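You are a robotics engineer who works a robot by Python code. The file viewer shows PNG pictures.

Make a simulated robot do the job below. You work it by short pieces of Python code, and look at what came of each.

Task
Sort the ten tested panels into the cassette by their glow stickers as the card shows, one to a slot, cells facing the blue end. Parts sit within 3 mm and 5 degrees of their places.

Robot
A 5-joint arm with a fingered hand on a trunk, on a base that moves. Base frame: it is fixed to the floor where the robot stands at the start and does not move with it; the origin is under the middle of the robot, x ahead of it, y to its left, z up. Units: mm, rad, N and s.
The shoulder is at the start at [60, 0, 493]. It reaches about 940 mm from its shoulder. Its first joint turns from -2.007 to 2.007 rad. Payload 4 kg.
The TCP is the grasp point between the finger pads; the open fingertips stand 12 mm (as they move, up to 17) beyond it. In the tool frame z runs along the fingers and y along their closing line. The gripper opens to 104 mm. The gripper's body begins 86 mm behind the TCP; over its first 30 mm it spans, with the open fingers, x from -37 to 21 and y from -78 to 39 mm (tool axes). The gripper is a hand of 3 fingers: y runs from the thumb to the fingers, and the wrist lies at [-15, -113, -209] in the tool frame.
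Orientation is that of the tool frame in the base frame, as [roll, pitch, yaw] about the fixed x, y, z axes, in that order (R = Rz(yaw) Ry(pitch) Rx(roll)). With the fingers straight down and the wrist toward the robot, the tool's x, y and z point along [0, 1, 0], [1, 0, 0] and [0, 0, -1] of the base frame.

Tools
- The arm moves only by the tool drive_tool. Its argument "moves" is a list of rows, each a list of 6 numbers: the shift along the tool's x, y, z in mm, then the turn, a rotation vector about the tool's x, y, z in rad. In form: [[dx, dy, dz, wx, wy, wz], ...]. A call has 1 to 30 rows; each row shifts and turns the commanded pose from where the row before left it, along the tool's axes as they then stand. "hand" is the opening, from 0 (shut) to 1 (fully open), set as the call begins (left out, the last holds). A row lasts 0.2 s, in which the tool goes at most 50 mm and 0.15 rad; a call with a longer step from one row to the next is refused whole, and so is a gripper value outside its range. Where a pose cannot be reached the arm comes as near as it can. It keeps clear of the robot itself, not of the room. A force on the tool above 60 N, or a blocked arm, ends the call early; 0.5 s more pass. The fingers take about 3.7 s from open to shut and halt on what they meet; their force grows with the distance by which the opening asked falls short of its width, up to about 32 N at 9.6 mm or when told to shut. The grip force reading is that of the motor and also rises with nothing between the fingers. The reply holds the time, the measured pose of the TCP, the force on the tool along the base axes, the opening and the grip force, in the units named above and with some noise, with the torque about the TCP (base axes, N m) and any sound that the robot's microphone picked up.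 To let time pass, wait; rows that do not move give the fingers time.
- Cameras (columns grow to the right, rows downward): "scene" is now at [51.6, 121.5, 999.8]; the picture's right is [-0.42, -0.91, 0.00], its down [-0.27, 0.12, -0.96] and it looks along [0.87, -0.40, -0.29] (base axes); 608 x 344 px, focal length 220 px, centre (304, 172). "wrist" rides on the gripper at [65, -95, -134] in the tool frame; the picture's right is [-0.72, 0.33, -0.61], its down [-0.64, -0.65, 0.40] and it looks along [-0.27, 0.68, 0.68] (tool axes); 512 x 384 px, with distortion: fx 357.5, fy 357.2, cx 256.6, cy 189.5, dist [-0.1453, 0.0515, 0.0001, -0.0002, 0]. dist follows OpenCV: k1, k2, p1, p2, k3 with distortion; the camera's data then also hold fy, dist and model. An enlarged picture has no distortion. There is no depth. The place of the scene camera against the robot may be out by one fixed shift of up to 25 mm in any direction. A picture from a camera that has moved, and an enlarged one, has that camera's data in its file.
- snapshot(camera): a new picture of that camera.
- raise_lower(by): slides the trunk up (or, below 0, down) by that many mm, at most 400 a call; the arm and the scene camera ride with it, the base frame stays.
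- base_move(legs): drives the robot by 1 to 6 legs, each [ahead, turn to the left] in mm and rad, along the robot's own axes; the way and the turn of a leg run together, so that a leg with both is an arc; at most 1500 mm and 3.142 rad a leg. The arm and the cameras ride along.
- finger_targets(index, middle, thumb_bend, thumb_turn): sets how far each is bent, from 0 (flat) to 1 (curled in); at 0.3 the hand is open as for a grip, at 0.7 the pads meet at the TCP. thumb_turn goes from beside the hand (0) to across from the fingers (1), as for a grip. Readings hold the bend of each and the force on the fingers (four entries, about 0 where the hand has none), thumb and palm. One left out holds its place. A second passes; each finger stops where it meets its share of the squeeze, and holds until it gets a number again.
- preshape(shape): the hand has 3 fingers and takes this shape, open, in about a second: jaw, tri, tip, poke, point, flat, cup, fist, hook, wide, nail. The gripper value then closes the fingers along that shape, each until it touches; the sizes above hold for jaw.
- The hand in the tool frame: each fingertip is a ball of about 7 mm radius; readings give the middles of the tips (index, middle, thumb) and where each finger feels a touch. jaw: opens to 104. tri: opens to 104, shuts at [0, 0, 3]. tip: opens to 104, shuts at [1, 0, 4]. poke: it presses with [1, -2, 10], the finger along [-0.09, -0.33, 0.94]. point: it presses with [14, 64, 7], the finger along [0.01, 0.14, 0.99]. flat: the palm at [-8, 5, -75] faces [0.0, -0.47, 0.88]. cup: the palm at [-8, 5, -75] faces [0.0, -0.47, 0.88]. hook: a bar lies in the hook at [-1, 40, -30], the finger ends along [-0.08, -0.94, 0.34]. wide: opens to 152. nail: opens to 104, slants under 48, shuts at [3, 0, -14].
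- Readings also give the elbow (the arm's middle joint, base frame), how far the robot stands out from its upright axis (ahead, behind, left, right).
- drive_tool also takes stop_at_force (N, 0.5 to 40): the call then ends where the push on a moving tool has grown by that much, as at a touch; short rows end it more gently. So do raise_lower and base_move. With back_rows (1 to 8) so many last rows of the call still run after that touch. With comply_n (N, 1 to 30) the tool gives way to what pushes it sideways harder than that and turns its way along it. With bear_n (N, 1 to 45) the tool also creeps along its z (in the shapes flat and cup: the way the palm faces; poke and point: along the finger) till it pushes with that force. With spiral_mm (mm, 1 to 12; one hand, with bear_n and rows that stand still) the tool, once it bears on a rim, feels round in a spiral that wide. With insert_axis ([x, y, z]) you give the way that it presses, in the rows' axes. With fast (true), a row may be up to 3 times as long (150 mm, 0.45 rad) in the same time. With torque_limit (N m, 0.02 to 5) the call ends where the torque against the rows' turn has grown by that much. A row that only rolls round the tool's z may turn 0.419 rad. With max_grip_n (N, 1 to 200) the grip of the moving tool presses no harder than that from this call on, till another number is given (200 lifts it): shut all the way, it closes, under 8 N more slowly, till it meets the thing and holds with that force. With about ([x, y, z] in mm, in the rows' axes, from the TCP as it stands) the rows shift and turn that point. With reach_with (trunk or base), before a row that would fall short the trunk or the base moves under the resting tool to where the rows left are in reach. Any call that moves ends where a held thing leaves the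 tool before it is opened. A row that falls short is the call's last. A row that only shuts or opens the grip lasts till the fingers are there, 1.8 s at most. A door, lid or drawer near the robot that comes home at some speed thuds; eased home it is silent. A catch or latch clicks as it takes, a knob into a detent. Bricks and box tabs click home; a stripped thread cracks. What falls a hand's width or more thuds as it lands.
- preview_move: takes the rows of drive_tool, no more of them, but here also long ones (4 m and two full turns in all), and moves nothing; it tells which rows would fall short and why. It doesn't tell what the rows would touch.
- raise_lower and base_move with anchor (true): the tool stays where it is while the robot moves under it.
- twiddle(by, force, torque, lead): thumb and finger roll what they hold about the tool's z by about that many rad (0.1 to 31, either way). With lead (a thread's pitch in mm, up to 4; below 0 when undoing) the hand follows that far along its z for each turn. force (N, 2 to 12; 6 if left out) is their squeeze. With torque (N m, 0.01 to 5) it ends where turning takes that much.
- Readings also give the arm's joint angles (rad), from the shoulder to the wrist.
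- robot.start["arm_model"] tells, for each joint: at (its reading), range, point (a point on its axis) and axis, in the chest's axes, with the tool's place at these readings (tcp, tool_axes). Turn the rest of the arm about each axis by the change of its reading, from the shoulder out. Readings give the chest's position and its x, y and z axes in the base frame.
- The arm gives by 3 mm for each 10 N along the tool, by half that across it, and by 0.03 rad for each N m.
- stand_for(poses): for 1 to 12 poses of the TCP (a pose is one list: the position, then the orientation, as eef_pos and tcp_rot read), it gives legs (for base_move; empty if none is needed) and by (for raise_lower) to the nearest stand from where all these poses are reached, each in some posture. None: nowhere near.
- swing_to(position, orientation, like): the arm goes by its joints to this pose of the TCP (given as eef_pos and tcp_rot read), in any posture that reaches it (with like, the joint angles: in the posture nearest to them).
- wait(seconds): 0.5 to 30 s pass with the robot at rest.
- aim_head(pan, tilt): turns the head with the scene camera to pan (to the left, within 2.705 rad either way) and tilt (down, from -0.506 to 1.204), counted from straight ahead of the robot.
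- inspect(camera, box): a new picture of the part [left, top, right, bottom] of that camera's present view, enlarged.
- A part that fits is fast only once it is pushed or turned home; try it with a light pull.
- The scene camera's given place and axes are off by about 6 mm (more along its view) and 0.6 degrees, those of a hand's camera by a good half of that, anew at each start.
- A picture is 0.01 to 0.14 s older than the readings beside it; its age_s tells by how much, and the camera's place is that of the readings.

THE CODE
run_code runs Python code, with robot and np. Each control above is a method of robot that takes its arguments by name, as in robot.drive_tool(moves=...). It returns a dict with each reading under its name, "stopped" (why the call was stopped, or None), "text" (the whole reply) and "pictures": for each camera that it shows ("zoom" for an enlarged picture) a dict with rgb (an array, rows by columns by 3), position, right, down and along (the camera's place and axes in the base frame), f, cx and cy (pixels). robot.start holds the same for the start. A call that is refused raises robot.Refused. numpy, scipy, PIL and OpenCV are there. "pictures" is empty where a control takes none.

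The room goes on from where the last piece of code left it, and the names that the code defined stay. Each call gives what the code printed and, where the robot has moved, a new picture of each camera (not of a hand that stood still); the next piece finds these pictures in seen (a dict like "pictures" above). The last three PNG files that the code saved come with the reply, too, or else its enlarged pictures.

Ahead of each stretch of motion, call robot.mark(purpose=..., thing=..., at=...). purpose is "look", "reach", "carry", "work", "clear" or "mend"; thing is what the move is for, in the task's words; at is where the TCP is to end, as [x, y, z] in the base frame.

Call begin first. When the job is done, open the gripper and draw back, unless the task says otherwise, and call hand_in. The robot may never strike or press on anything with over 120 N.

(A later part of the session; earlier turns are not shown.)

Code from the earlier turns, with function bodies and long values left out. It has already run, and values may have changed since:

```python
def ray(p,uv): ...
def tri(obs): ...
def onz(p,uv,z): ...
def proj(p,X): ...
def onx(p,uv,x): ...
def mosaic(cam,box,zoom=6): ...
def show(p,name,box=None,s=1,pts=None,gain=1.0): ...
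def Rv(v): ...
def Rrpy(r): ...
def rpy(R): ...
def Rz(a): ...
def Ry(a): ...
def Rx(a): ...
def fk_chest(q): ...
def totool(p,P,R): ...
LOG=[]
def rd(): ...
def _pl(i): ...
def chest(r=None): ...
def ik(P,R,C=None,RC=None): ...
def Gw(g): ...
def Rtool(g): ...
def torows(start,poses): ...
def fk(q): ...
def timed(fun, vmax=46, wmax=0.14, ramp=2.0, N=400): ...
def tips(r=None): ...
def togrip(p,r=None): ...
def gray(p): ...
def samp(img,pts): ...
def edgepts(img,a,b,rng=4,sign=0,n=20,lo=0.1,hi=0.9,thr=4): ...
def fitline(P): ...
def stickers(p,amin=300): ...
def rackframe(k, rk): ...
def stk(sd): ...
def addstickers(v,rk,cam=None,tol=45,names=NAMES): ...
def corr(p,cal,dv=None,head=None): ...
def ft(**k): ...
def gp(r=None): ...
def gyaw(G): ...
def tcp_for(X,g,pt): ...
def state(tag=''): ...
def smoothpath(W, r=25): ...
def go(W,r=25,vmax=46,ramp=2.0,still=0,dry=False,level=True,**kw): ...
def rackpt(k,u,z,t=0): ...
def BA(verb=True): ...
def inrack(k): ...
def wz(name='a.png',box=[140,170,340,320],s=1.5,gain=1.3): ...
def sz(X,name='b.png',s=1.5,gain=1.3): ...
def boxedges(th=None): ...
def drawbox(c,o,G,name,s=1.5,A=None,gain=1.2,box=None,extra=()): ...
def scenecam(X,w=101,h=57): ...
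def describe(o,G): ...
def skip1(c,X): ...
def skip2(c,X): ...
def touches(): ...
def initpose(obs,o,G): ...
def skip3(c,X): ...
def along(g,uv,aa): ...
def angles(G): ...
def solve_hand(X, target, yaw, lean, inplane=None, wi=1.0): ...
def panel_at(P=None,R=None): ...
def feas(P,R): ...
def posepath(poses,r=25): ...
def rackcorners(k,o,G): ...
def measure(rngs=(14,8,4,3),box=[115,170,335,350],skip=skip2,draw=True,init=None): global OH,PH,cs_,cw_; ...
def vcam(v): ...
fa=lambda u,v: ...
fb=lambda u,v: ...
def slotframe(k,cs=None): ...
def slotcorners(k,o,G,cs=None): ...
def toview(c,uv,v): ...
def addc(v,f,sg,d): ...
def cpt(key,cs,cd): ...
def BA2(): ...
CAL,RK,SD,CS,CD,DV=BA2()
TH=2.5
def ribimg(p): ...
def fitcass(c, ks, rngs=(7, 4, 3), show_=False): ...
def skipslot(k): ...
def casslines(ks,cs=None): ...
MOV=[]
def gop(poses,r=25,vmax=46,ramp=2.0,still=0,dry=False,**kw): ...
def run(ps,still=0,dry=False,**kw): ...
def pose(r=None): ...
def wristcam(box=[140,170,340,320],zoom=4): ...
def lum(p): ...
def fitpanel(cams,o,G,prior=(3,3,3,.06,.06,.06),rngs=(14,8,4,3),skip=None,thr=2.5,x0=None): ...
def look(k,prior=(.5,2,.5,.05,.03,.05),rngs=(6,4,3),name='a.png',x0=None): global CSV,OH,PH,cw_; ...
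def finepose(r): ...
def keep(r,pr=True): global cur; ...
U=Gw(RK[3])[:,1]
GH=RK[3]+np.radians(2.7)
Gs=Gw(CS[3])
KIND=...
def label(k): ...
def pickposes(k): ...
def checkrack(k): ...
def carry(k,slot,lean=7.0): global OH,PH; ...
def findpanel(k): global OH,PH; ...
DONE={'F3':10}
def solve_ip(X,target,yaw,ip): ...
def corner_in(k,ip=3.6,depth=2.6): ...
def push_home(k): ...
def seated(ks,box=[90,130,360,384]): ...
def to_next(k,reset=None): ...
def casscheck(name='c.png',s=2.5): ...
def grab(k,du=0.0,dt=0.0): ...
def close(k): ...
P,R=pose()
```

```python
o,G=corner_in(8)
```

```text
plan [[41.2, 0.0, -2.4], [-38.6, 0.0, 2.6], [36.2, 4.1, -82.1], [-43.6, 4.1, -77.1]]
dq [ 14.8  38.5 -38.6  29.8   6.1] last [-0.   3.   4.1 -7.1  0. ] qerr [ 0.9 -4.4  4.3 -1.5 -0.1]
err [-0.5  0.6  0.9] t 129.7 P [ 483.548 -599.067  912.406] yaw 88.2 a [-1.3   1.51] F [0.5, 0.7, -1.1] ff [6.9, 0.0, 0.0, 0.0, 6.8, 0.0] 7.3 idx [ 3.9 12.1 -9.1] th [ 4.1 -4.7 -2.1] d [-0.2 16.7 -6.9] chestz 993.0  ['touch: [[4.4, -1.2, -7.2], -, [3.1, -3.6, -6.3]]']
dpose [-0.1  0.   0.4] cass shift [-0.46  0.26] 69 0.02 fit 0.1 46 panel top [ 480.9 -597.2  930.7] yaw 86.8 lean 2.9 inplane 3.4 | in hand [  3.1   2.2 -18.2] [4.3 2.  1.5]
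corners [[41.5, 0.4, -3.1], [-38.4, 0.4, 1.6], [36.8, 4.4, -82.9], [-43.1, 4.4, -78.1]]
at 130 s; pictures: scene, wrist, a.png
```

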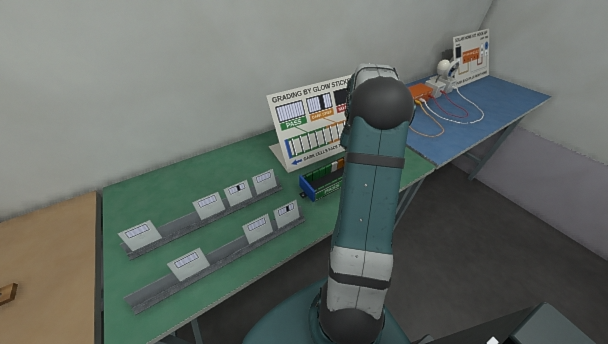

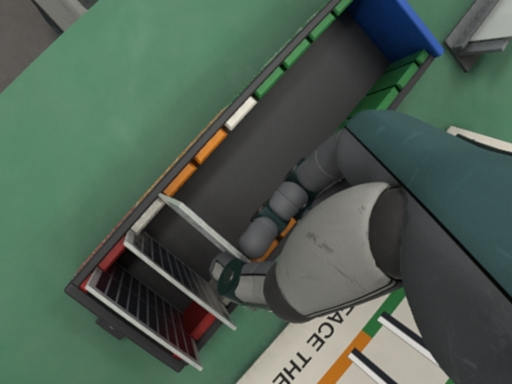

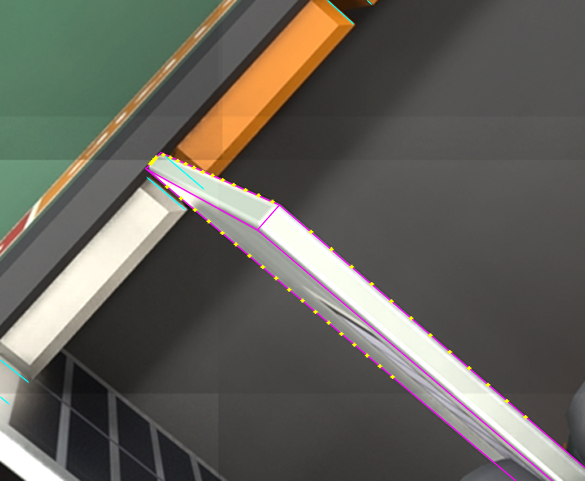

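```python
def push_home(k):
    P,R=pose();o,G=panel_at();s,Gs=slotframe(k,CSV)
    B=Gs.T@(o+G@[40,TH/2,80]-s);A=Gs.T@(o+G@[-40,TH/2,80]-s);Q=Gs.T@(o+G@[0,TH/2,12]-s)
    assert abs(B[1])<1.6 and abs(A[1])<1.5 and A[2]>0.3 and A[0]>-40.9,(A,B)
    dt=min(0,38.6-B[0]);dn=-B[1]*0.8;d0=-B[2];d1=max(0,d0-2.0)
    ft_,fn,fa_=-Q[0]-0.3,-Q[1]+0.1,(CD[5]-68)-Q[2]+1.2
    W=[(dt*0.45,dn*0.5,d1),(dt,dn,d1+0.2),(dt,dn,max(d1+0.7,d0+0.3)),(dt+0.3,dn+(fn-dn)*0.1,d0+2.2),(dt+1,dn+(fn-dn)*0.25,d0+3.8)]
    w=np.array(W[-1]);e=np.array([ft_,fn,d0+9])
    W+=[tuple(w+(e-w)*np.array([x,x,y])) for x,y in ((0.4,0.25),(0.8,0.55),(1,1))]
    a=e[2]
    while fa_-a>9: a+=5;W.append((ft_,fn,a))
    W+=[(ft_,fn,a+(fa_-a)*x) for x in (0.5,0.8,1)]
    run([feas(P+Gs@np.array(d),R) for d in W],stop_at_force=6.5)
    o,G=panel_at();Q=Gs.T@(o+G@[0,TH/2,12]-s);print('pinch',Q.round(1),'depth',round(Q[2]+68,1),'torque',cur['torque'])
    return Q[2]+68
def release(k,slot):
    P,R=pose();robot.mark(purpose='clear',thing='%s panel in slot %d'%(KIND[k],slot),at=(P+[0,0,40]).tolist())
    ft(thumb_bend=0.675,thumb_turn=1.0);print(touches());DONE[k]=slot
dep=push_home(8)
if dep>42: release('F1',8)
wz(s=1.2);
```

```text
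dq [   6.6   54.3   47.8 -102.1   -6.6] last [ 0.   5.3  4.  -9.3 -0. ] qerr [ 1.2 -3.3  5.6 -3.8 -0.2]
err [-1.   0.3 -0. ] t 133.2 P [ 480.189 -602.323  866.892] yaw 88.1 a [-1.32  1.37] F [0.9, 0.3, 0.1] ff [7.6, 0.0, 0.0, 0.0, 7.2, 0.0] 7.7 idx [ 3.9 12.1 -9.1] th [ 4.1 -4.7 -2.1] d [-0.2 16.7 -6.9] chestz 993.0  ['touch: [[4.5, -1.7, -6.9], -, [3.1, -3.8, -8.4]]']
pinch [  0.7   0.4 -23. ] depth 45.0 torque [0.04, -0.02, 0.0]
{'thumb_bend': 0.675, 'thumb_turn': 1.0} t 134.5 bend [0.76, 0.97, 0.47, 1.0] F [0.0, 0.1, 0.0, 0.1, 0.1, 0.0] 0.0 open 5.7 idx [ 3.9 12.1 -9.1] th [ 2.8 -8.1 -5.2] d [ 1.1 20.2 -3.8] 20.6 None
None
at 134 s; pictures: scene, wrist, a.png
```

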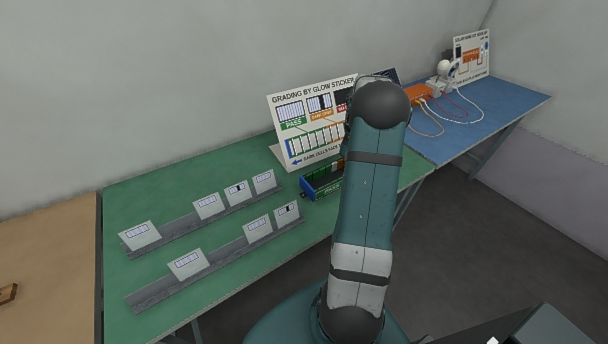

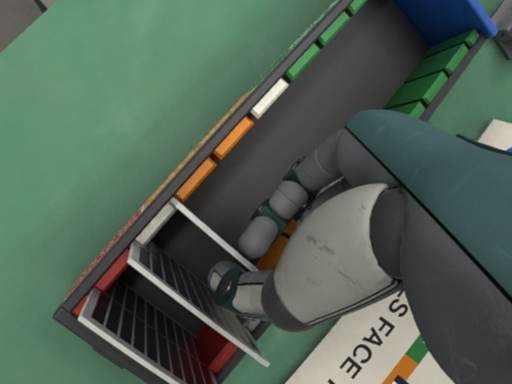

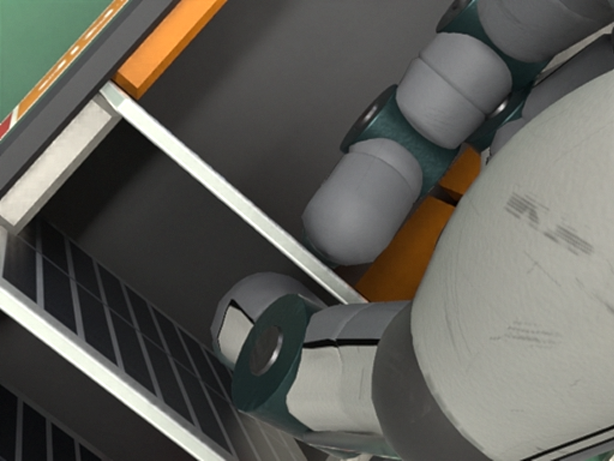

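```python
def to_next(k,reset=None):
    T=tips()
    if reset is None: reset=T[0][2]>-6.3
    P,R=pose();Rp=Rtool(GH);top=rackpt(k,1.2,0);ni=10.5 if reset else T[0][1]
    over=tcp_for(top,GH,[3.5,ni-11.4,12]);fin=tcp_for(rackpt(k,3,0),GH,[3.5,ni,-17])
    sh=float(np.clip((T[0][1]-T[2][1]-17)/2,1.2,2.8))
    a=P+Gs@[0,sh,-1.5];c=over+[0,0,40]
    if reset:
        run([feas(*p) for p in [(a,R)]+[(P+Gs@[0,sh,-h],R) for h in (10,26,36)]])
        robot.mark(purpose='reach',thing=label(k),at=fin.tolist())
        P,R=pose();f=posepath([(P,R),(P+Gs@[0,8,-30],R),(c,Rp),(over,Rp)],[28,30])
        run([feas(*p) for p in timed(f,vmax=46,ramp=3)],hand=0.0)
        ft(thumb_bend=0.6,thumb_turn=1.0)
    else:
        robot.mark(purpose='reach',thing=label(k),at=fin.tolist())
        b=P+Gs@[0,sh,-70];f=posepath([(a,R),(b,R),(c,Rp),(over,Rp)],[35,30])
        run([feas(a,R)]+[feas(*p) for p in timed(f,vmax=46,ramp=4)])
        T=tips()
        if T[0][1]-T[2][1]<23.5: ft(thumb_bend=0.62,thumb_turn=1.0)
    print(inrack(k))
def checkrack(k):
    c=wristcam([115,170,335,350]);o,G=rackframe(k,RK)
    o2,G2,A,e=fitpanel([c],o,G,prior=(2,2,.3,1e-4,1e-4,1e-4),rngs=(14,8,4,3),skip=lambda c,X:X[2]>70 or X[0]<15)
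    d=G.T@(o2-o);print('seen shift',d.round(1),round(e,2),fitpanel.inl);drawbox(c,o,G,'a.png',s=0.6,A=A);return d
def casscheck(name='c.png',s=1.6):
    c=scenecam(slotframe(5.5)[0]+[0,0,5],101,70)
    ex=[(slotframe(k)[0]+Gs@[40,0,CD[5]-78.5],slotframe(k)[0]+Gs@[-40,0,CD[5]-78.5]) for k in DONE.values()]
    drawbox(c,None,None,name,s=s,extra=ex,gain=1.5,box=[30,30,560,400]);return c
to_next('B4');d=checkrack('B4');casscheck();
```

```text
dq [-801.7 -107.3   85.4  -11.6 2350. ] last [ -2.8  26.3  26.5 -52.8   8.7] qerr [ 4.  -1.8  3.9  1.8 -7.7]
err [-1.9 -2.3 -0.2] t 138.6 P [ 600.325 -165.95   896.258] yaw -0.3 a [-0.22 -0.07] F [1.2, -0.1, -0.4] ff [0.1, 0.0, 0.0, 0.0, 0.0, 0.0] 0.1 idx [ 3.9 12.1 -9.1] th [ 1.7 -8.5 -4.3] d [ 2.2 20.6 -4.8] chestz 993.0  []
{'thumb_bend': 0.62, 'thumb_turn': 1.0} t 139.5 bend [0.76, 0.97, 0.46, 1.0] F [0.0, 0.0, 0.0, 0.0, 0.1, 0.0] 0.0 open 12.5 idx [ 3.9 12.1 -9.1] th [  0.1 -16.   -8.3] d [ 3.8 28.1 -0.7] 28.4 None
[array([ -1.6,  10.9, -21. ]), array([ -6.9, -17. , -20.3])]
seen shift [-1.2 -0.4  0. ] 0.2 24
at 140 s; pictures: scene, wrist, a.png, c.png
```

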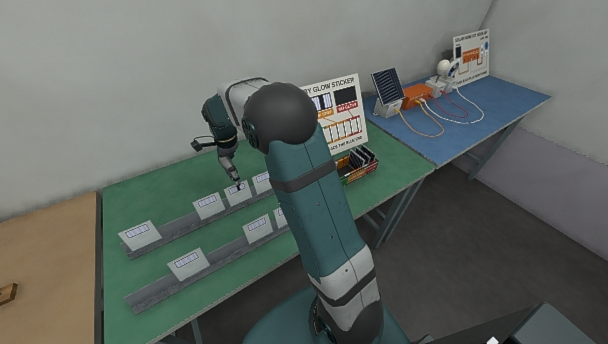

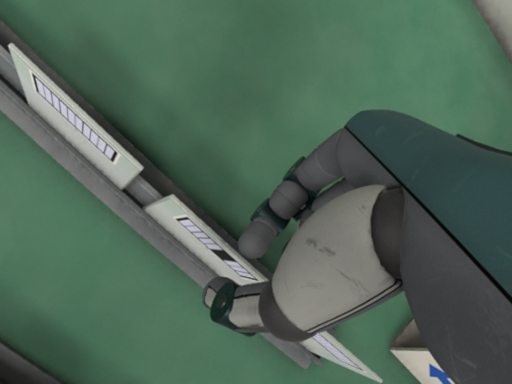

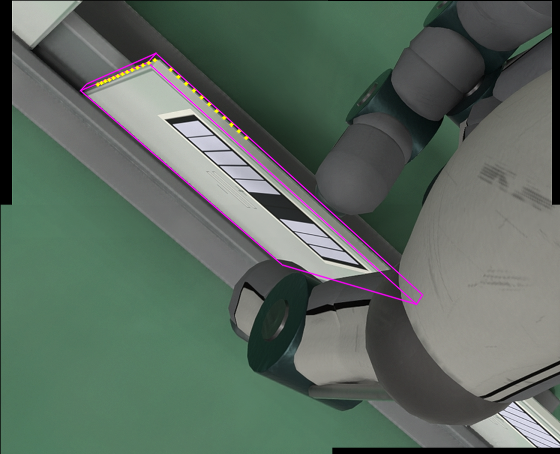

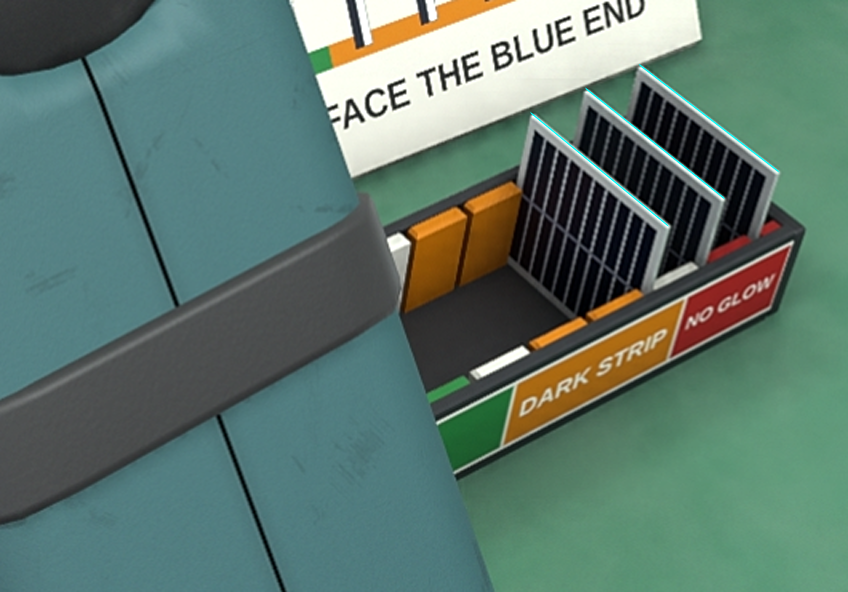

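```python
def grab(k,du=-0.4,dt=-0.9):
    P,R=pose();Rp=Rtool(GH);I=tips()[0];late=tips()[2][1]>-10.5
    top=rackpt(k,1.2+du,0,dt);nm=I[1]-7.4-4.0
    mid=tcp_for(top,GH,[3.5,nm,4]);low=tcp_for(top,GH,[3.5,nm+1.2,-13]);fin=tcp_for(rackpt(k,2.8+du,0,dt),GH,[3.5,I[1],-17.0])
    if late:
        ps=[(P+(mid-P)*x,Rp) for x in np.linspace(0,1,7)[1:]]+timed(posepath([(mid,Rp),(low,Rp),(fin,Rp)],3),vmax=6,ramp=1.5)
    else: ps=timed(posepath([(P,R),(mid,Rp),(low,Rp),(fin,Rp)],3),vmax=7,ramp=1.5)
    run([feas(*p) for p in ps]);print(inrack(k),touches())
    u=inrack(k)[0][1]-du;assert max(cur['finger forces'])<1
    if not -0.3<u<6.8:
        P,R=pose();run([feas(P+U*(3.2-u)*x,R) for x in (0.45,0.8)]);print(inrack(k))
    return close(k)
if grab('B4'):
    z=sz(rackpt('B4',-10,-25),'b.png',s=1)
    carry('B4',7,lean=5.5);o,G=findpanel(7)
```

```text
dq [ -2.7  12.9  69.4 -85.6   6.8] last [ -0.2 -13.9  33.9 -20.1   0.2] qerr [-0.7  8.2 -6.9  1.7  5. ]
err [ 1.3  0.6 -1.8] t 141.2 P [ 593.267 -163.84   865.648] yaw -0.8 a [-0.16  0.03] F [-0.2, 0.1, 0.7] ff [0.0, 0.0, 0.0, 0.0, 0.0, 0.0] 0.1 idx [ 3.9 12.1 -9.1] th [  0.2 -16.   -8.5] d [ 3.7 28.1 -0.6] chestz 993.0  []
[array([0.2, 3.7, 9.8]), array([ -4.7, -24.2,  10.3])] None
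{'thumb_bend': 0.82, 'thumb_turn': 1.0} t 142.2 bend [0.76, 0.97, 0.71, 1.0] F [5.7, 0.0, 0.0, 0.0, 6.0, 0.0] 5.9 open 2.7 idx [ 4.2 12.7 -6.4] th [ 0.5 -3.2 -1.5] d [ 3.7 15.9 -4.8] 17.0 None
[array([ 2. ,  5.6, -5.1]), None, array([ 0.4,  1.6, -0.5])] [array([ 2.2,  3.3, 10.8]), array([ -2.2, -12.4,  15.5])]
grip ok True
clearance 16.8
dq [  754.3   -58.    -85.    137.8 -2325.7] last [ 13.   30.5   6.7 -37.2 -19.4] qerr [ 2.2  0.8  2.7 -6.4 -3.2]
err [ 0.2 -0.7 -1.6] t 146.3 P [ 482.994 -569.024  923.126] yaw 89.3 a [0.23 0.02] F [-0.4, -0.7, -0.9] ff [5.6, 0.0, 0.1, 0.0, 5.6, 0.0] 5.5 idx [ 4.2 12.7 -6.4] th [ 0.5 -3.2 -1.5] d [ 3.7 15.9 -4.8] chestz 993.0  ['touch: [[0.4, 1.4, -8.0], -, [1.4, 0.1, -3.6]]']
[array([ 0.4,  5.9, -5.5]), None, array([ 1.4,  2.2, -2.8])]
dpose [-2.   1.2  1. ] cass shift [1.18 0.9 ] 74 0.26 fit 0.19 45 panel top [ 480.3 -565.   941.3] yaw 88.9 lean 4.4 inplane 0.6 | in hand [  2.7   4.  -18.2] [4.4 0.8 0.4]
corners [[38.3, -1.7, -11.7], [-41.7, 1.3, -10.9], [37.7, 4.5, -91.4], [-42.2, 7.4, -90.7]]
at 146 s; pictures: scene, wrist, b.png, a.png
```

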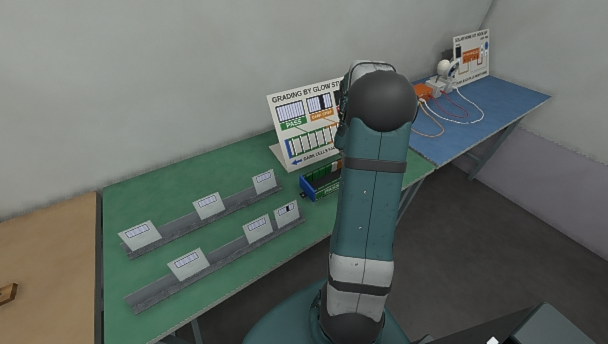

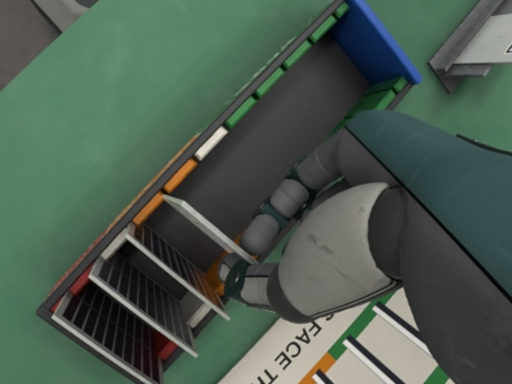

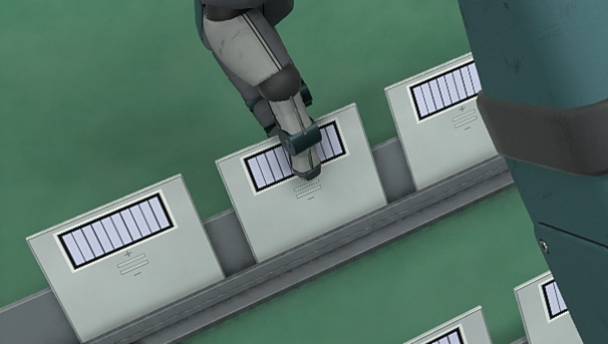

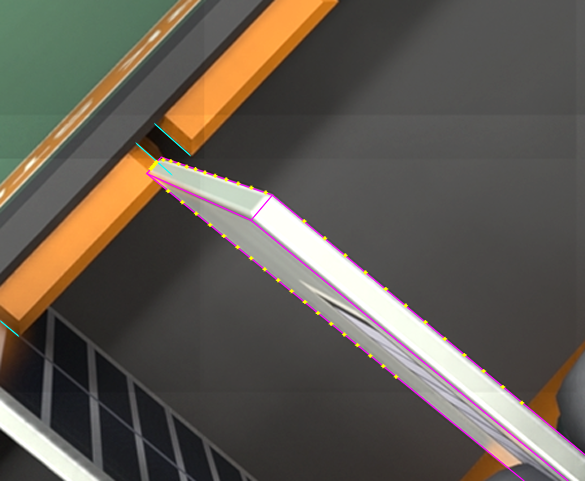

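```python
def insert(k,slot):
    o,G=corner_in(slot)
    assert fitpanel.inl>=28 and np.linalg.norm(cur['force'])<2.6,'check first'
    dep=push_home(slot)
    if dep>42.5: release(k,slot)
    wz('b.png',s=1.0)
def release(k,slot):
    P,R=pose();robot.mark(purpose='clear',thing='%s panel in slot %d'%(KIND[k],slot),at=(P+[0,0,36]).tolist())
    ft(thumb_bend=0.66,thumb_turn=1.0);print(touches());DONE[k]=slot
insert('B4',7)
```

```text
plan [[41.2, -0.0, -2.4], [-38.6, -0.0, 2.6], [36.2, 3.0, -82.2], [-43.6, 3.0, -77.2]]
dq [  1.   64.8 -67.3  68.4  37.6] last [ 0.   3.1  4.  -7.2  0. ] qerr [-2.6 -3.2  6.8 -8.2  3.1]
err [ 1.   1.3 -0.7] t 147.8 P [ 484.145 -570.085  910.779] yaw 87.0 a [-2.42  2.33] F [-0.1, 0.1, 0.5] ff [5.4, 0.1, 0.0, 0.0, 5.6, 0.0] 5.8 idx [ 4.2 12.7 -6.4] th [ 0.5 -3.2 -1.5] d [ 3.7 15.9 -4.8] chestz 993.0  ['touch: [[1.8, 1.5, -6.9], -, [1.3, 0.0, -4.5]]']
dpose [-2.   0.5  0.1] cass shift [0.98 1.06] 70 0.26 fit 0.22 33 panel top [ 482.5 -566.7  929.2] yaw 86.7 lean 2.3 inplane 3.4 | in hand [  2.7   4.  -18.1] [4.5 0.8 0.4]
corners [[40.3, 1.1, -1.5], [-39.6, 1.0, 3.2], [35.6, 4.3, -81.3], [-44.3, 4.2, -76.6]]
dq [   8.8   51.7   50.2 -101.8   -8.8] last [-0.   5.5  4.  -9.5  0. ] qerr [ 1.5  2.  -7.3  5.3 -2.7]
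err [ 0.7 -1.4  1.2] t 151.3 P [ 481.248 -574.898  868.045] yaw 87.1 a [-2.46  2.29] F [1.8, -0.9, -0.6] ff [5.7, 0.0, 0.0, 0.0, 5.7, 0.1] 5.8 idx [ 4.2 12.7 -6.4] th [ 0.5 -3.2 -1.5] d [ 3.7 15.9 -4.8] chestz 993.0  ['touch: [[0.5, 0.8, -7.7], -, [-0.4, -1.0, -4.7]]']
pinch [ -1.   -1.2 -24.3] depth 43.7 torque [-0.02, 0.0, 0.0]
{'thumb_bend': 0.66, 'thumb_turn': 1.0} t 152.6 bend [0.75, 0.97, 0.46, 1.0] F [0.0, 0.0, 0.0, 0.1, 0.0, 0.0] 0.0 open 7.9 idx [ 4.6 12.9 -6.5] th [  1.7 -10.3  -5.3] d [ 2.9 23.2 -1.3] 23.5 None
None
at 153 s; pictures: scene, wrist, a.png, b.png
```

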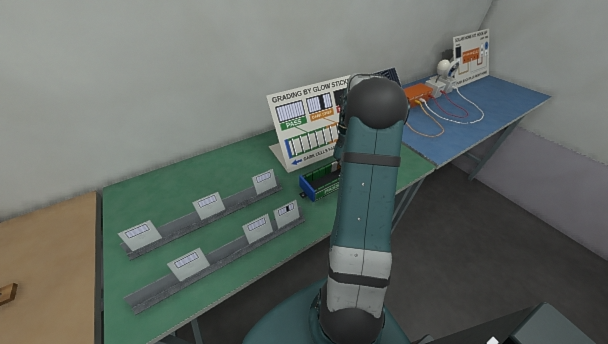

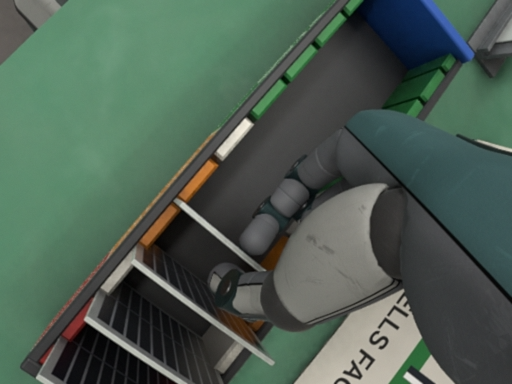

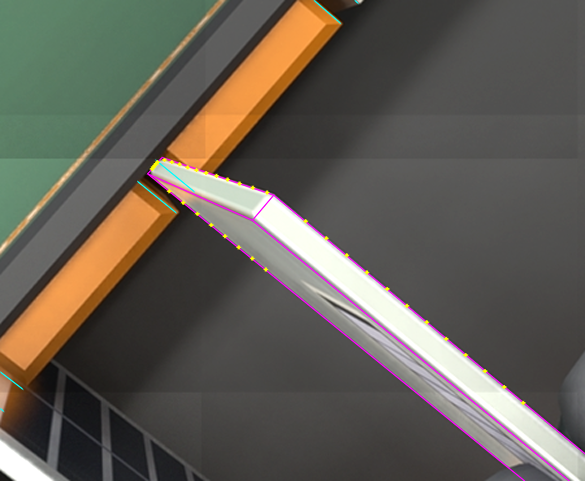

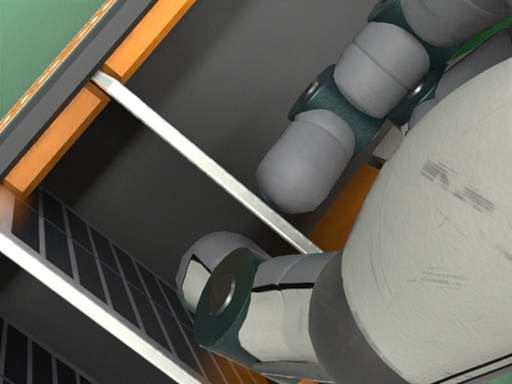

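```python
def fetch(k,slot,reset=None):
    to_next(k,reset);d=checkrack(k);assert abs(d[0]+0.9)<2 and abs(d[1]+0.4)<2,d
    assert grab(k),'grip'
    z=sz(rackpt(k,-10,-25),'b.png',s=1)
    carry(k,slot,lean=4.5);return findpanel(slot)
o,G=fetch('F5',6,True)
```

```text
dq [ -4.3 -48.4 -31.1  79.5   4.2] last [  0.  -30.7 -29.4  60.1   0. ] qerr [-1.9 -0.5  4.4 -5.4  3.1]
err [ 0.4  1.1 -1.2] t 153.8 P [ 481.36  -571.196  902.987] yaw 87.1 a [-2.42  2.21] F [-0.2, -0.3, -0.1] ff [0.0, 0.0, 0.1, 0.0, 0.0, 0.1] 0.0 idx [ 4.6 12.9 -6.5] th [ 0.3 -9.1 -4.2] d [ 4.3 22.  -2.3] chestz 993.0  []
dq [-517.4 -426.6  632.  -262.5 2046.5] last [-10.   41.3  45.6 -87.2  33.9] qerr [ 7.5 -1.9  1.   5.  -4.8]
err [-1.9 -2.6  0.5] t 157.2 P [ 436.43  -255.025  896.987] yaw -0.7 a [-0.24  0.  ] F [-0.5, -0.3, 0.4] ff [0.1, 0.0, 0.0, 0.0, 0.1, 0.0] 3.2 idx [ 4.  10.5 -9.3] th [  1.3   2.8 -16.9] d [2.7 7.7 7.6] chestz 993.0  []
{'thumb_bend': 0.6, 'thumb_turn': 1.0} t 158.5 bend [0.77, 0.97, 0.6, 1.0] F [0.0, 0.1, 0.0, 0.1, 0.1, 0.1] 0.0 open 4.5 idx [  5.   10.9 -10.7] th [ 5.  -9.  -9.5] d [ 0.  19.9 -1.2] 19.9 None
[array([ -0.6,  11.2, -23.3]), array([ -1.5,  -8.7, -22.2])]
seen shift [-1.4 -0.3 -0. ] 0.25 24
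dq [  1.5  30.8  63.9 -97.4  -3. ] last [  4.3 -10.1  24.4 -14.3  -4.3] qerr [-8.4 -0.9 -4.3  7.4  8.3]
err [0.9 2.4 1.6] t 161.2 P [ 428.593 -250.922  869.048] yaw -0.5 a [-0.15 -0.06] F [0.5, 0.6, 0.1] ff [0.0, 0.1, 0.1, 0.0, 0.0, 0.0] 0.2 idx [  5.   10.9 -10.7] th [  3.9 -16.1 -10.4] d [ 1.1 27.  -0.3] chestz 993.0  []
[array([3. , 3.1, 4.8]), array([  0.6, -23.8,   5. ])] None
{'thumb_bend': 0.82, 'thumb_turn': 1.0} t 162.3 bend [0.77, 0.97, 0.69, 1.0] F [5.9, 0.0, 0.1, 0.1, 6.4, 0.1] 5.9 open 3.3 idx [ 3.9 10.8 -9.5] th [ 4.  -5.2 -2.9] d [-0.1 16.  -6.6] 17.3 None
[array([ 2.8,  4.2, -8. ]), None, array([ 3.9,  0.1, -2.4])] [array([1.3, 2.4, 4.3]), array([  0.6, -13.6,  10.8])]
grip ok True
clearance 16.9
dq [  460.5   281.1  -577.5   292.6 -2026.5] last [ 15.4  34.1   3.5 -37.5 -30.4] qerr [ -0.7   0.5   9.5 -14.4   1.4]
err [ 0.3  0.2 -3.5] t 166.4 P [ 485.382 -537.427  924.403] yaw 89.2 a [ 0.2  -0.15] F [-0.8, 1.1, -0.4] ff [6.9, 0.1, 0.0, 0.0, 6.8, 0.0] 6.8 idx [ 4.  12.3 -8.7] th [ 4.2 -4.4 -1.7] d [-0.2 16.7 -7.1] chestz 993.0  ['touch: [[3.3, -0.8, -8.3], -, [3.8, -3.4, -7.3]]']
[array([ 3.3,  4.4, -7.1]), None, array([ 3.8,  1.7, -7.9])]
dpose [-1.  -0.3  0.1] cass shift [ 1.02 -0.81] 72 0.03 fit 0.05 43 panel top [ 484.  -535.5  939.4] yaw 87.8 lean 2.9 inplane 3.5 | in hand [  1.3   1.9 -15. ] [2.7 3.7 1.4]
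corners [[40.6, 2.6, -11.9], [-39.2, 4.0, -7.0], [35.8, 6.7, -91.6], [-44.0, 8.1, -86.7]]
at 166 s; pictures: scene, wrist, b.png, a.png
```

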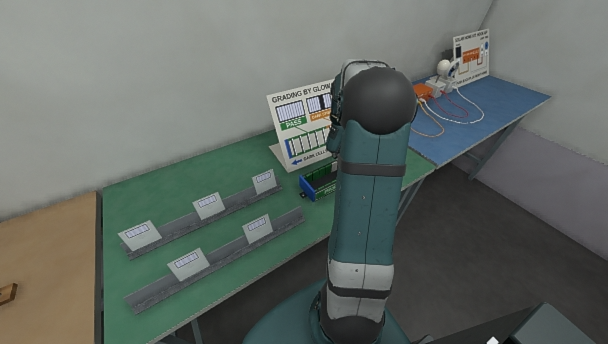

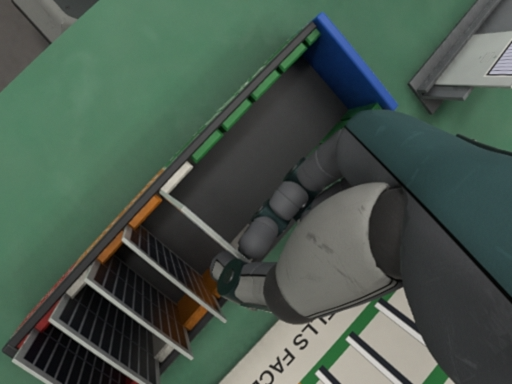

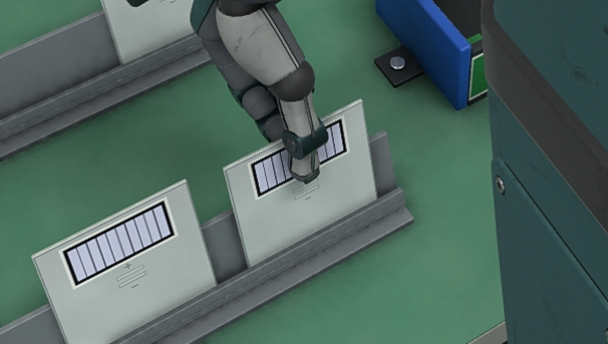

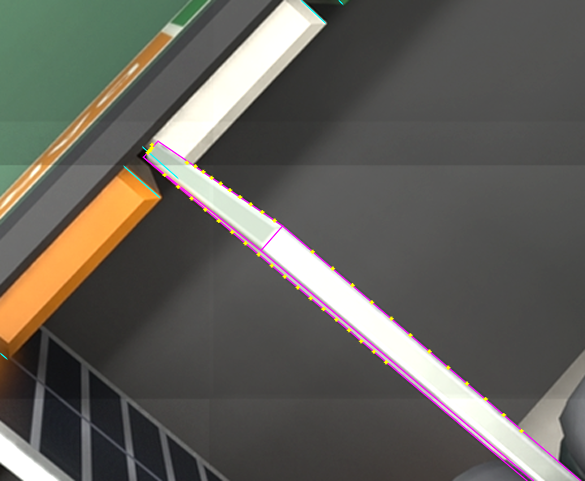

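```python
insert('F5',6)
```

```text
plan [[41.2, 0.0, -2.4], [-38.6, 0.0, 2.6], [36.2, 3.9, -82.2], [-43.6, 3.9, -77.1]]
dq [  5.7  18.1   1.6 -17.8  11.6] last [-0.   3.1  3.6 -6.7  0. ] qerr [-2.1  1.9 -1.2  5.9 -1. ]
err [ 0.1  1.8 -0.6] t 167.8 P [ 484.812 -539.08   914.213] yaw 88.4 a [-0.11  0.22] F [-1.0, -0.9, 1.0] ff [6.9, 0.1, 0.0, 0.1, 6.8, 0.0] 6.7 idx [ 4.  12.3 -8.7] th [ 4.2 -4.4 -1.7] d [-0.2 16.7 -7.1] chestz 993.0  ['touch: [[4.3, -0.5, -8.3], -, [4.4, -2.8, -6.5]]']
dpose [-0.3  1.7 -1. ] cass shift [0.57 0.93] 71 0.26 fit 0.05 41 panel top [ 483.5 -537.2  929.2] yaw 87.0 lean 2.5 inplane 3.7 | in hand [  1.4   1.9 -15. ] [2.7 3.7 1.4]
corners [[41.8, 0.2, -1.9], [-38.0, 0.5, 3.3], [36.6, 3.7, -81.6], [-43.2, 4.0, -76.4]]
dq [   7.    57.2   48.2 -105.4   -7. ] last [ 0.   5.7  3.8 -9.6  0. ] qerr [ 3.3  4.  -9.4  4.7 -2.7]
err [ 1.1 -2.1  0.8] t 171.5 P [ 483.532 -544.323  870.997] yaw 88.3 a [-0.03  0.26] F [0.5, 0.8, -0.4] ff [7.4, 0.1, 0.0, 0.0, 7.0, 0.0] 6.9 idx [ 4.  12.3 -8.7] th [ 5.2 -4.6 -2.1] d [-1.2 16.9 -6.7] chestz 993.0  ['touch: [[6.4, -1.2, -8.5], -, [2.6, -4.8, -8.1]]']
pinch [ -1.5  -1.9 -23.8] depth 44.2 torque [0.04, -0.03, -0.01]
{'thumb_bend': 0.66, 'thumb_turn': 1.0} t 172.8 bend [0.76, 0.97, 0.46, 1.0] F [0.0, 0.0, 0.0, 0.0, 0.1, 0.0] 0.2 open 7.3 idx [ 4.  12.3 -8.7] th [  3.9 -10.2  -5.1] d [ 0.1 22.5 -3.7] 22.8 None
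None
at 173 s; pictures: scene, wrist, a.png, b.png
```

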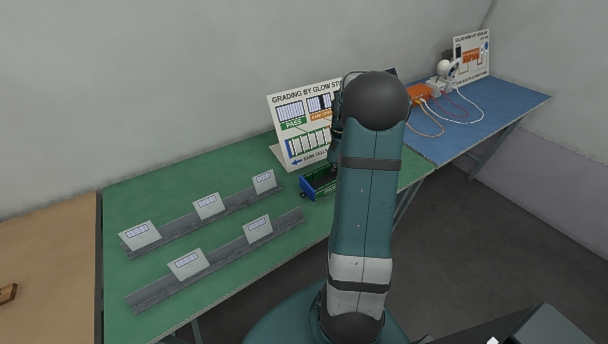

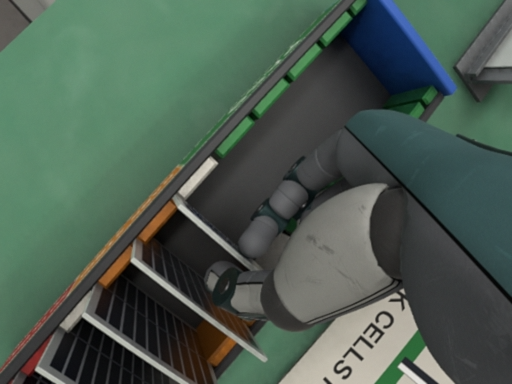

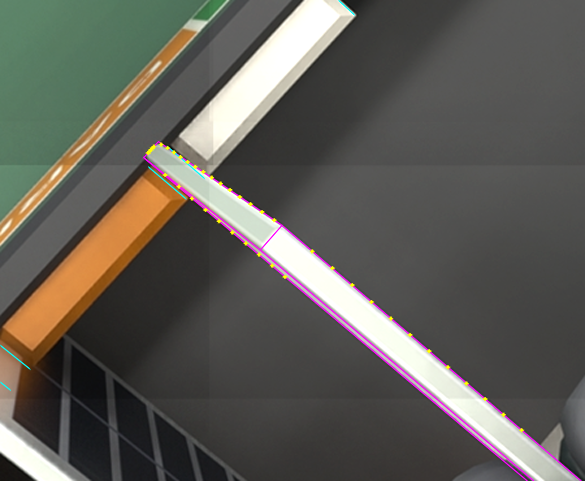

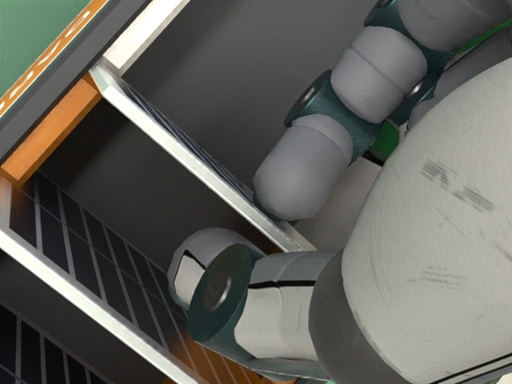

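```python
def release(k,slot):
    P,R=pose();robot.mark(purpose='clear',thing='%s panel in slot %d'%(KIND[k],slot),at=(P+[0,0,36]).tolist())
    ft(thumb_bend=0.645,thumb_turn=1.0);print(touches());DONE[k]=slot
def fetch(k,slot,reset=None,cc=False):
    to_next(k,reset);d=checkrack(k);assert abs(d[0]+0.9)<2 and abs(d[1]+0.4)<2,d
    if cc: casscheck()
    assert grab(k),'grip'
    z=sz(rackpt(k,-10,-25),'b.png',s=1)
    carry(k,slot,lean=4.0);return findpanel(slot)
o,G=fetch('B1',5,cc=True)
```

```text
dq [-1213.7   307.1  -594.9   284.   2765.6] last [ -2.   19.7  29.5 -49.2   5.9] qerr [-0.1  6.6 -5.8  2.8  0.7]
err [ 0.5  0.3 -2.1] t 177.6 P [619.055 130.254 894.378] yaw -0.6 a [-0.15 -0.18] F [-0.6, 0.7, -0.5] ff [0.1, 0.1, 0.1, 0.0, 0.0, 0.0] 0.0 idx [ 4.  12.3 -8.7] th [ 3.  -9.9 -5.5] d [ 1.  22.2 -3.3] chestz 993.0  []
{'thumb_bend': 0.62, 'thumb_turn': 1.0} t 178.5 bend [0.76, 0.97, 0.49, 1.0] F [0.0, 0.1, 0.0, 0.0, 0.1, 0.0] 0.0 open 11.8 idx [ 4.  12.3 -8.7] th [  1.7 -14.9  -9.5] d [ 2.3 27.2  0.7] 27.3 None
[array([  1.1,  13. , -18.9]), array([ -2.5, -14.1, -19.7])]
seen shift [-0.7  0.9 -0. ] 0.21 25
dq [ -6.9 -11.5  99.2 -90.5   6.5] last [ -6.4 -19.3  47.4 -28.1   6.4] qerr [ -0.6  -9.5  14.3 -10.2   1.7]
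err [-1.1 -0.8  0.7] t 180.1 P [607.231 128.246 868.201] yaw -0.6 a [0.35 0.03] F [-0.2, 0.3, 0.7] ff [0.1, 0.1, 0.0, 0.1, 0.0, 0.0] 0.1 idx [ 4.  12.3 -8.7] th [  1.7 -14.9  -9.5] d [ 2.3 27.2  0.7] chestz 993.0  []
[array([-1.3,  1.3,  7.5]), array([ -4.9, -25.8,   6.9])] None
{'thumb_bend': 0.82, 'thumb_turn': 1.0} t 181.2 bend [0.76, 0.97, 0.74, 1.0] F [6.1, 0.0, 0.0, 0.0, 6.6, 0.0] 6.6 open 2.5 idx [ 4.6 14.1 -7.4] th [ 4.4 -3.2 -2.2] d [ 0.2 17.3 -5.2] 18.1 None
[array([ 4.8,  5.3, -4.7]), None, array([2.7, 1.3, 0.2])] [array([-1.5,  3.2,  7.9]), array([ -2.5, -14.1,  13.2])]
grip ok True
clearance 24.4
dq [ 1157.9  -404.5   489.8   -81.5 -2723.4] last [ 16.   31.1   8.3 -39.4 -21.4] qerr [-3.4 -2.   5.4 -2.4  6.9]
err [ 0.1  2.2 -1.1] t 186.3 P [ 490.334 -509.446  925.528] yaw 89.0 a [-0.02  0.08] F [0.8, -0.1, 0.3] ff [7.1, 0.0, 0.0, 0.0, 6.9, 0.1] 7.0 idx [ 4.7 13.  -6.5] th [ 4.1 -3.  -1.5] d [ 0.6 16.  -5. ] chestz 993.0  ['touch: [[3.3, 1.9, -6.4], -, [3.2, -1.0, -4.5]]']
[array([ 3.3,  5.4, -4. ]), None, array([ 3.2,  1.9, -4.2])]
dpose [-0.8 -1.1 -0.2] cass shift [ 0.05 -0.62] 73 0.25 fit 0.24 41 panel top [ 486.3 -504.7  941.9] yaw 87.5 lean 5.9 inplane 1.3 | in hand [  4.2   4.7 -16.4] [6.  1.3 1.5]
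corners [[38.0, -0.7, -13.0], [-42.0, 0.3, -11.2], [36.3, 7.6, -92.5], [-43.6, 8.6, -90.8]]
at 186 s; pictures: scene, wrist, c.png, b.png, a.png
```

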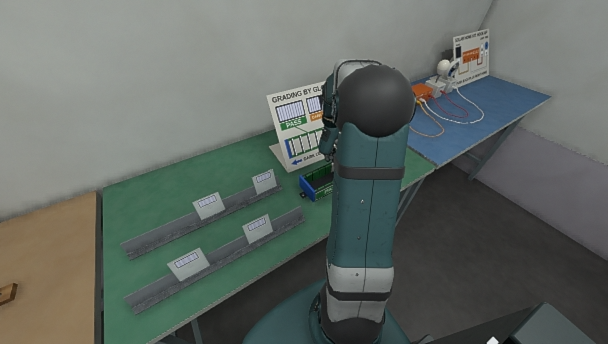

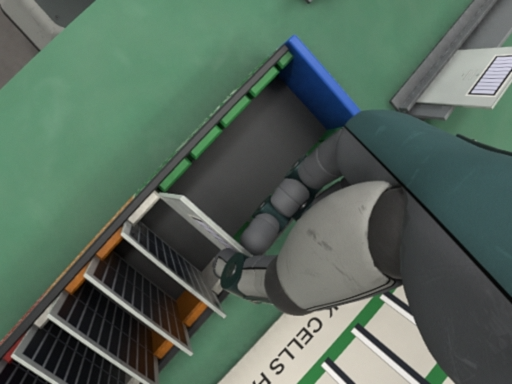

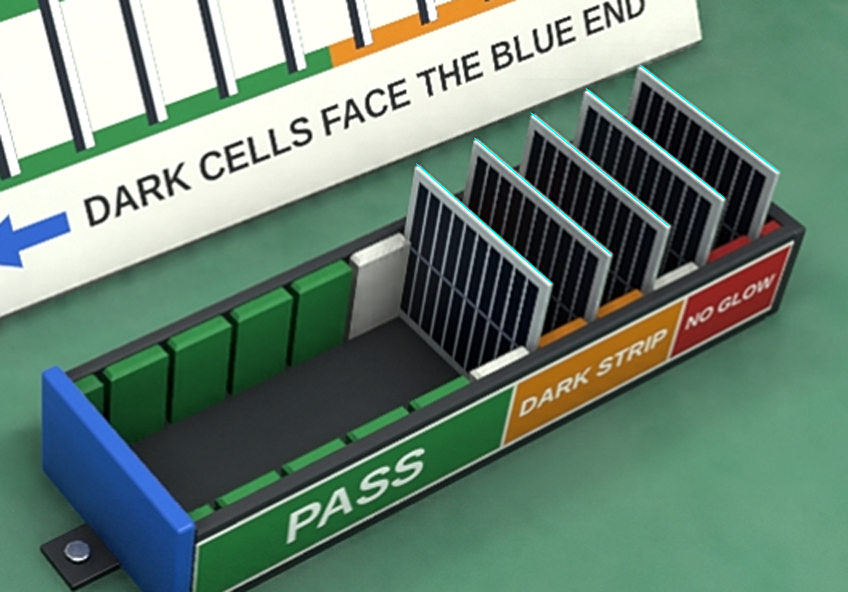

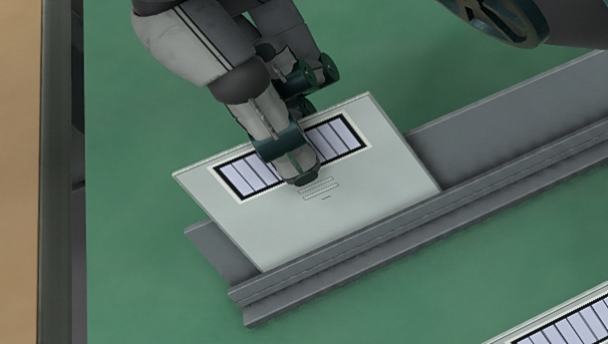

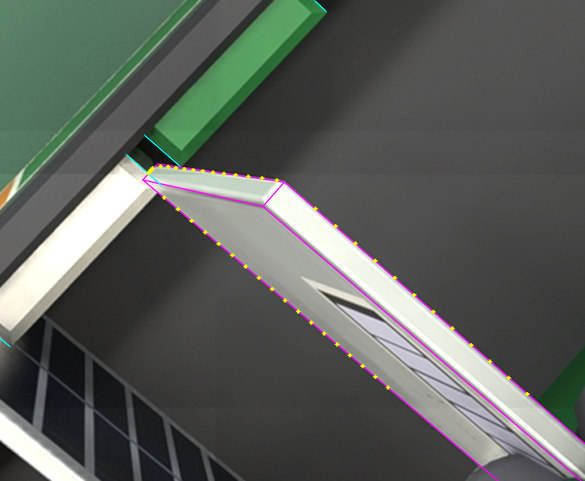

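```python
insert('B1',5)
```

```text
plan [[41.2, 0.0, -2.4], [-38.6, 0.0, 2.6], [36.3, 6.2, -82.0], [-43.6, 6.2, -77.0]]
dq [  2.7  46.3 -31.4  32.5  10.5] last [-0.   3.7  4.1 -7.8  0. ] qerr [-1.9 -1.7  3.  -5.4 -0.8]
err [ 1.   0.7 -0.2] t 187.6 P [ 490.501 -510.158  912.86 ] yaw 88.4 a [-2.02  1.56] F [-0.2, -0.4, -0.3] ff [7.0, 0.1, 0.0, 0.1, 7.1, 0.0] 6.9 idx [ 4.7 13.  -6.5] th [ 4.1 -3.  -1.5] d [ 0.6 16.  -5. ] chestz 993.0  ['touch: [[3.7, 1.0, -7.4], -, [3.0, -0.1, -4.5]]']
dpose [-0.1 -0.2 -1. ] cass shift [-0.66  0.24] 65 0.08 fit 0.22 35 panel top [ 487.  -505.8  929.5] yaw 87.0 lean 4.6 inplane 3.3 | in hand [  4.2   4.7 -16.4] [6.  1.3 1.5]
corners [[40.7, -0.3, -2.0], [-39.1, -0.1, 2.7], [36.1, 6.1, -81.6], [-43.7, 6.3, -76.9]]
dq [  11.6   59.3   46.5 -105.7  -11.6] last [-0.   5.9  3.9 -9.8  0. ] qerr [ 3.4 -4.8  3.6  1.2 -1.4]
err [-1.7 -0.3  1.2] t 191.3 P [ 485.707 -515.429  869.798] yaw 88.3 a [-1.98  1.61] F [3.3, 0.4, 1.6] ff [8.2, 0.0, 0.0, 0.0, 8.0, 0.0] 7.7 idx [ 4.7 13.  -6.5] th [ 3.9 -1.5 -0.3] d [ 0.8 14.6 -6.2] chestz 993.0  ['touch: [[5.1, 2.7, -6.7], -, [3.9, -2.9, -10.7]]']
pinch [  1.4  -0.3 -24.2] depth 43.8 torque [0.06, 0.01, -0.05]
{'thumb_bend': 0.645, 'thumb_turn': 1.0} t 192.6 bend [0.75, 0.97, 0.61, 1.0] F [0.0, 0.1, 0.0, 0.0, 1.3, 0.0] 0.1 open 17.0 idx [ 4.7 13.  -6.5] th [ -2.5 -18.1 -10.2] d [ 7.2 31.2  3.7] 32.2 None
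[None, None, array([ -0.3, -25.6,  -4.4])]
at 193 s; pictures: scene, wrist, a.png, b.png
```

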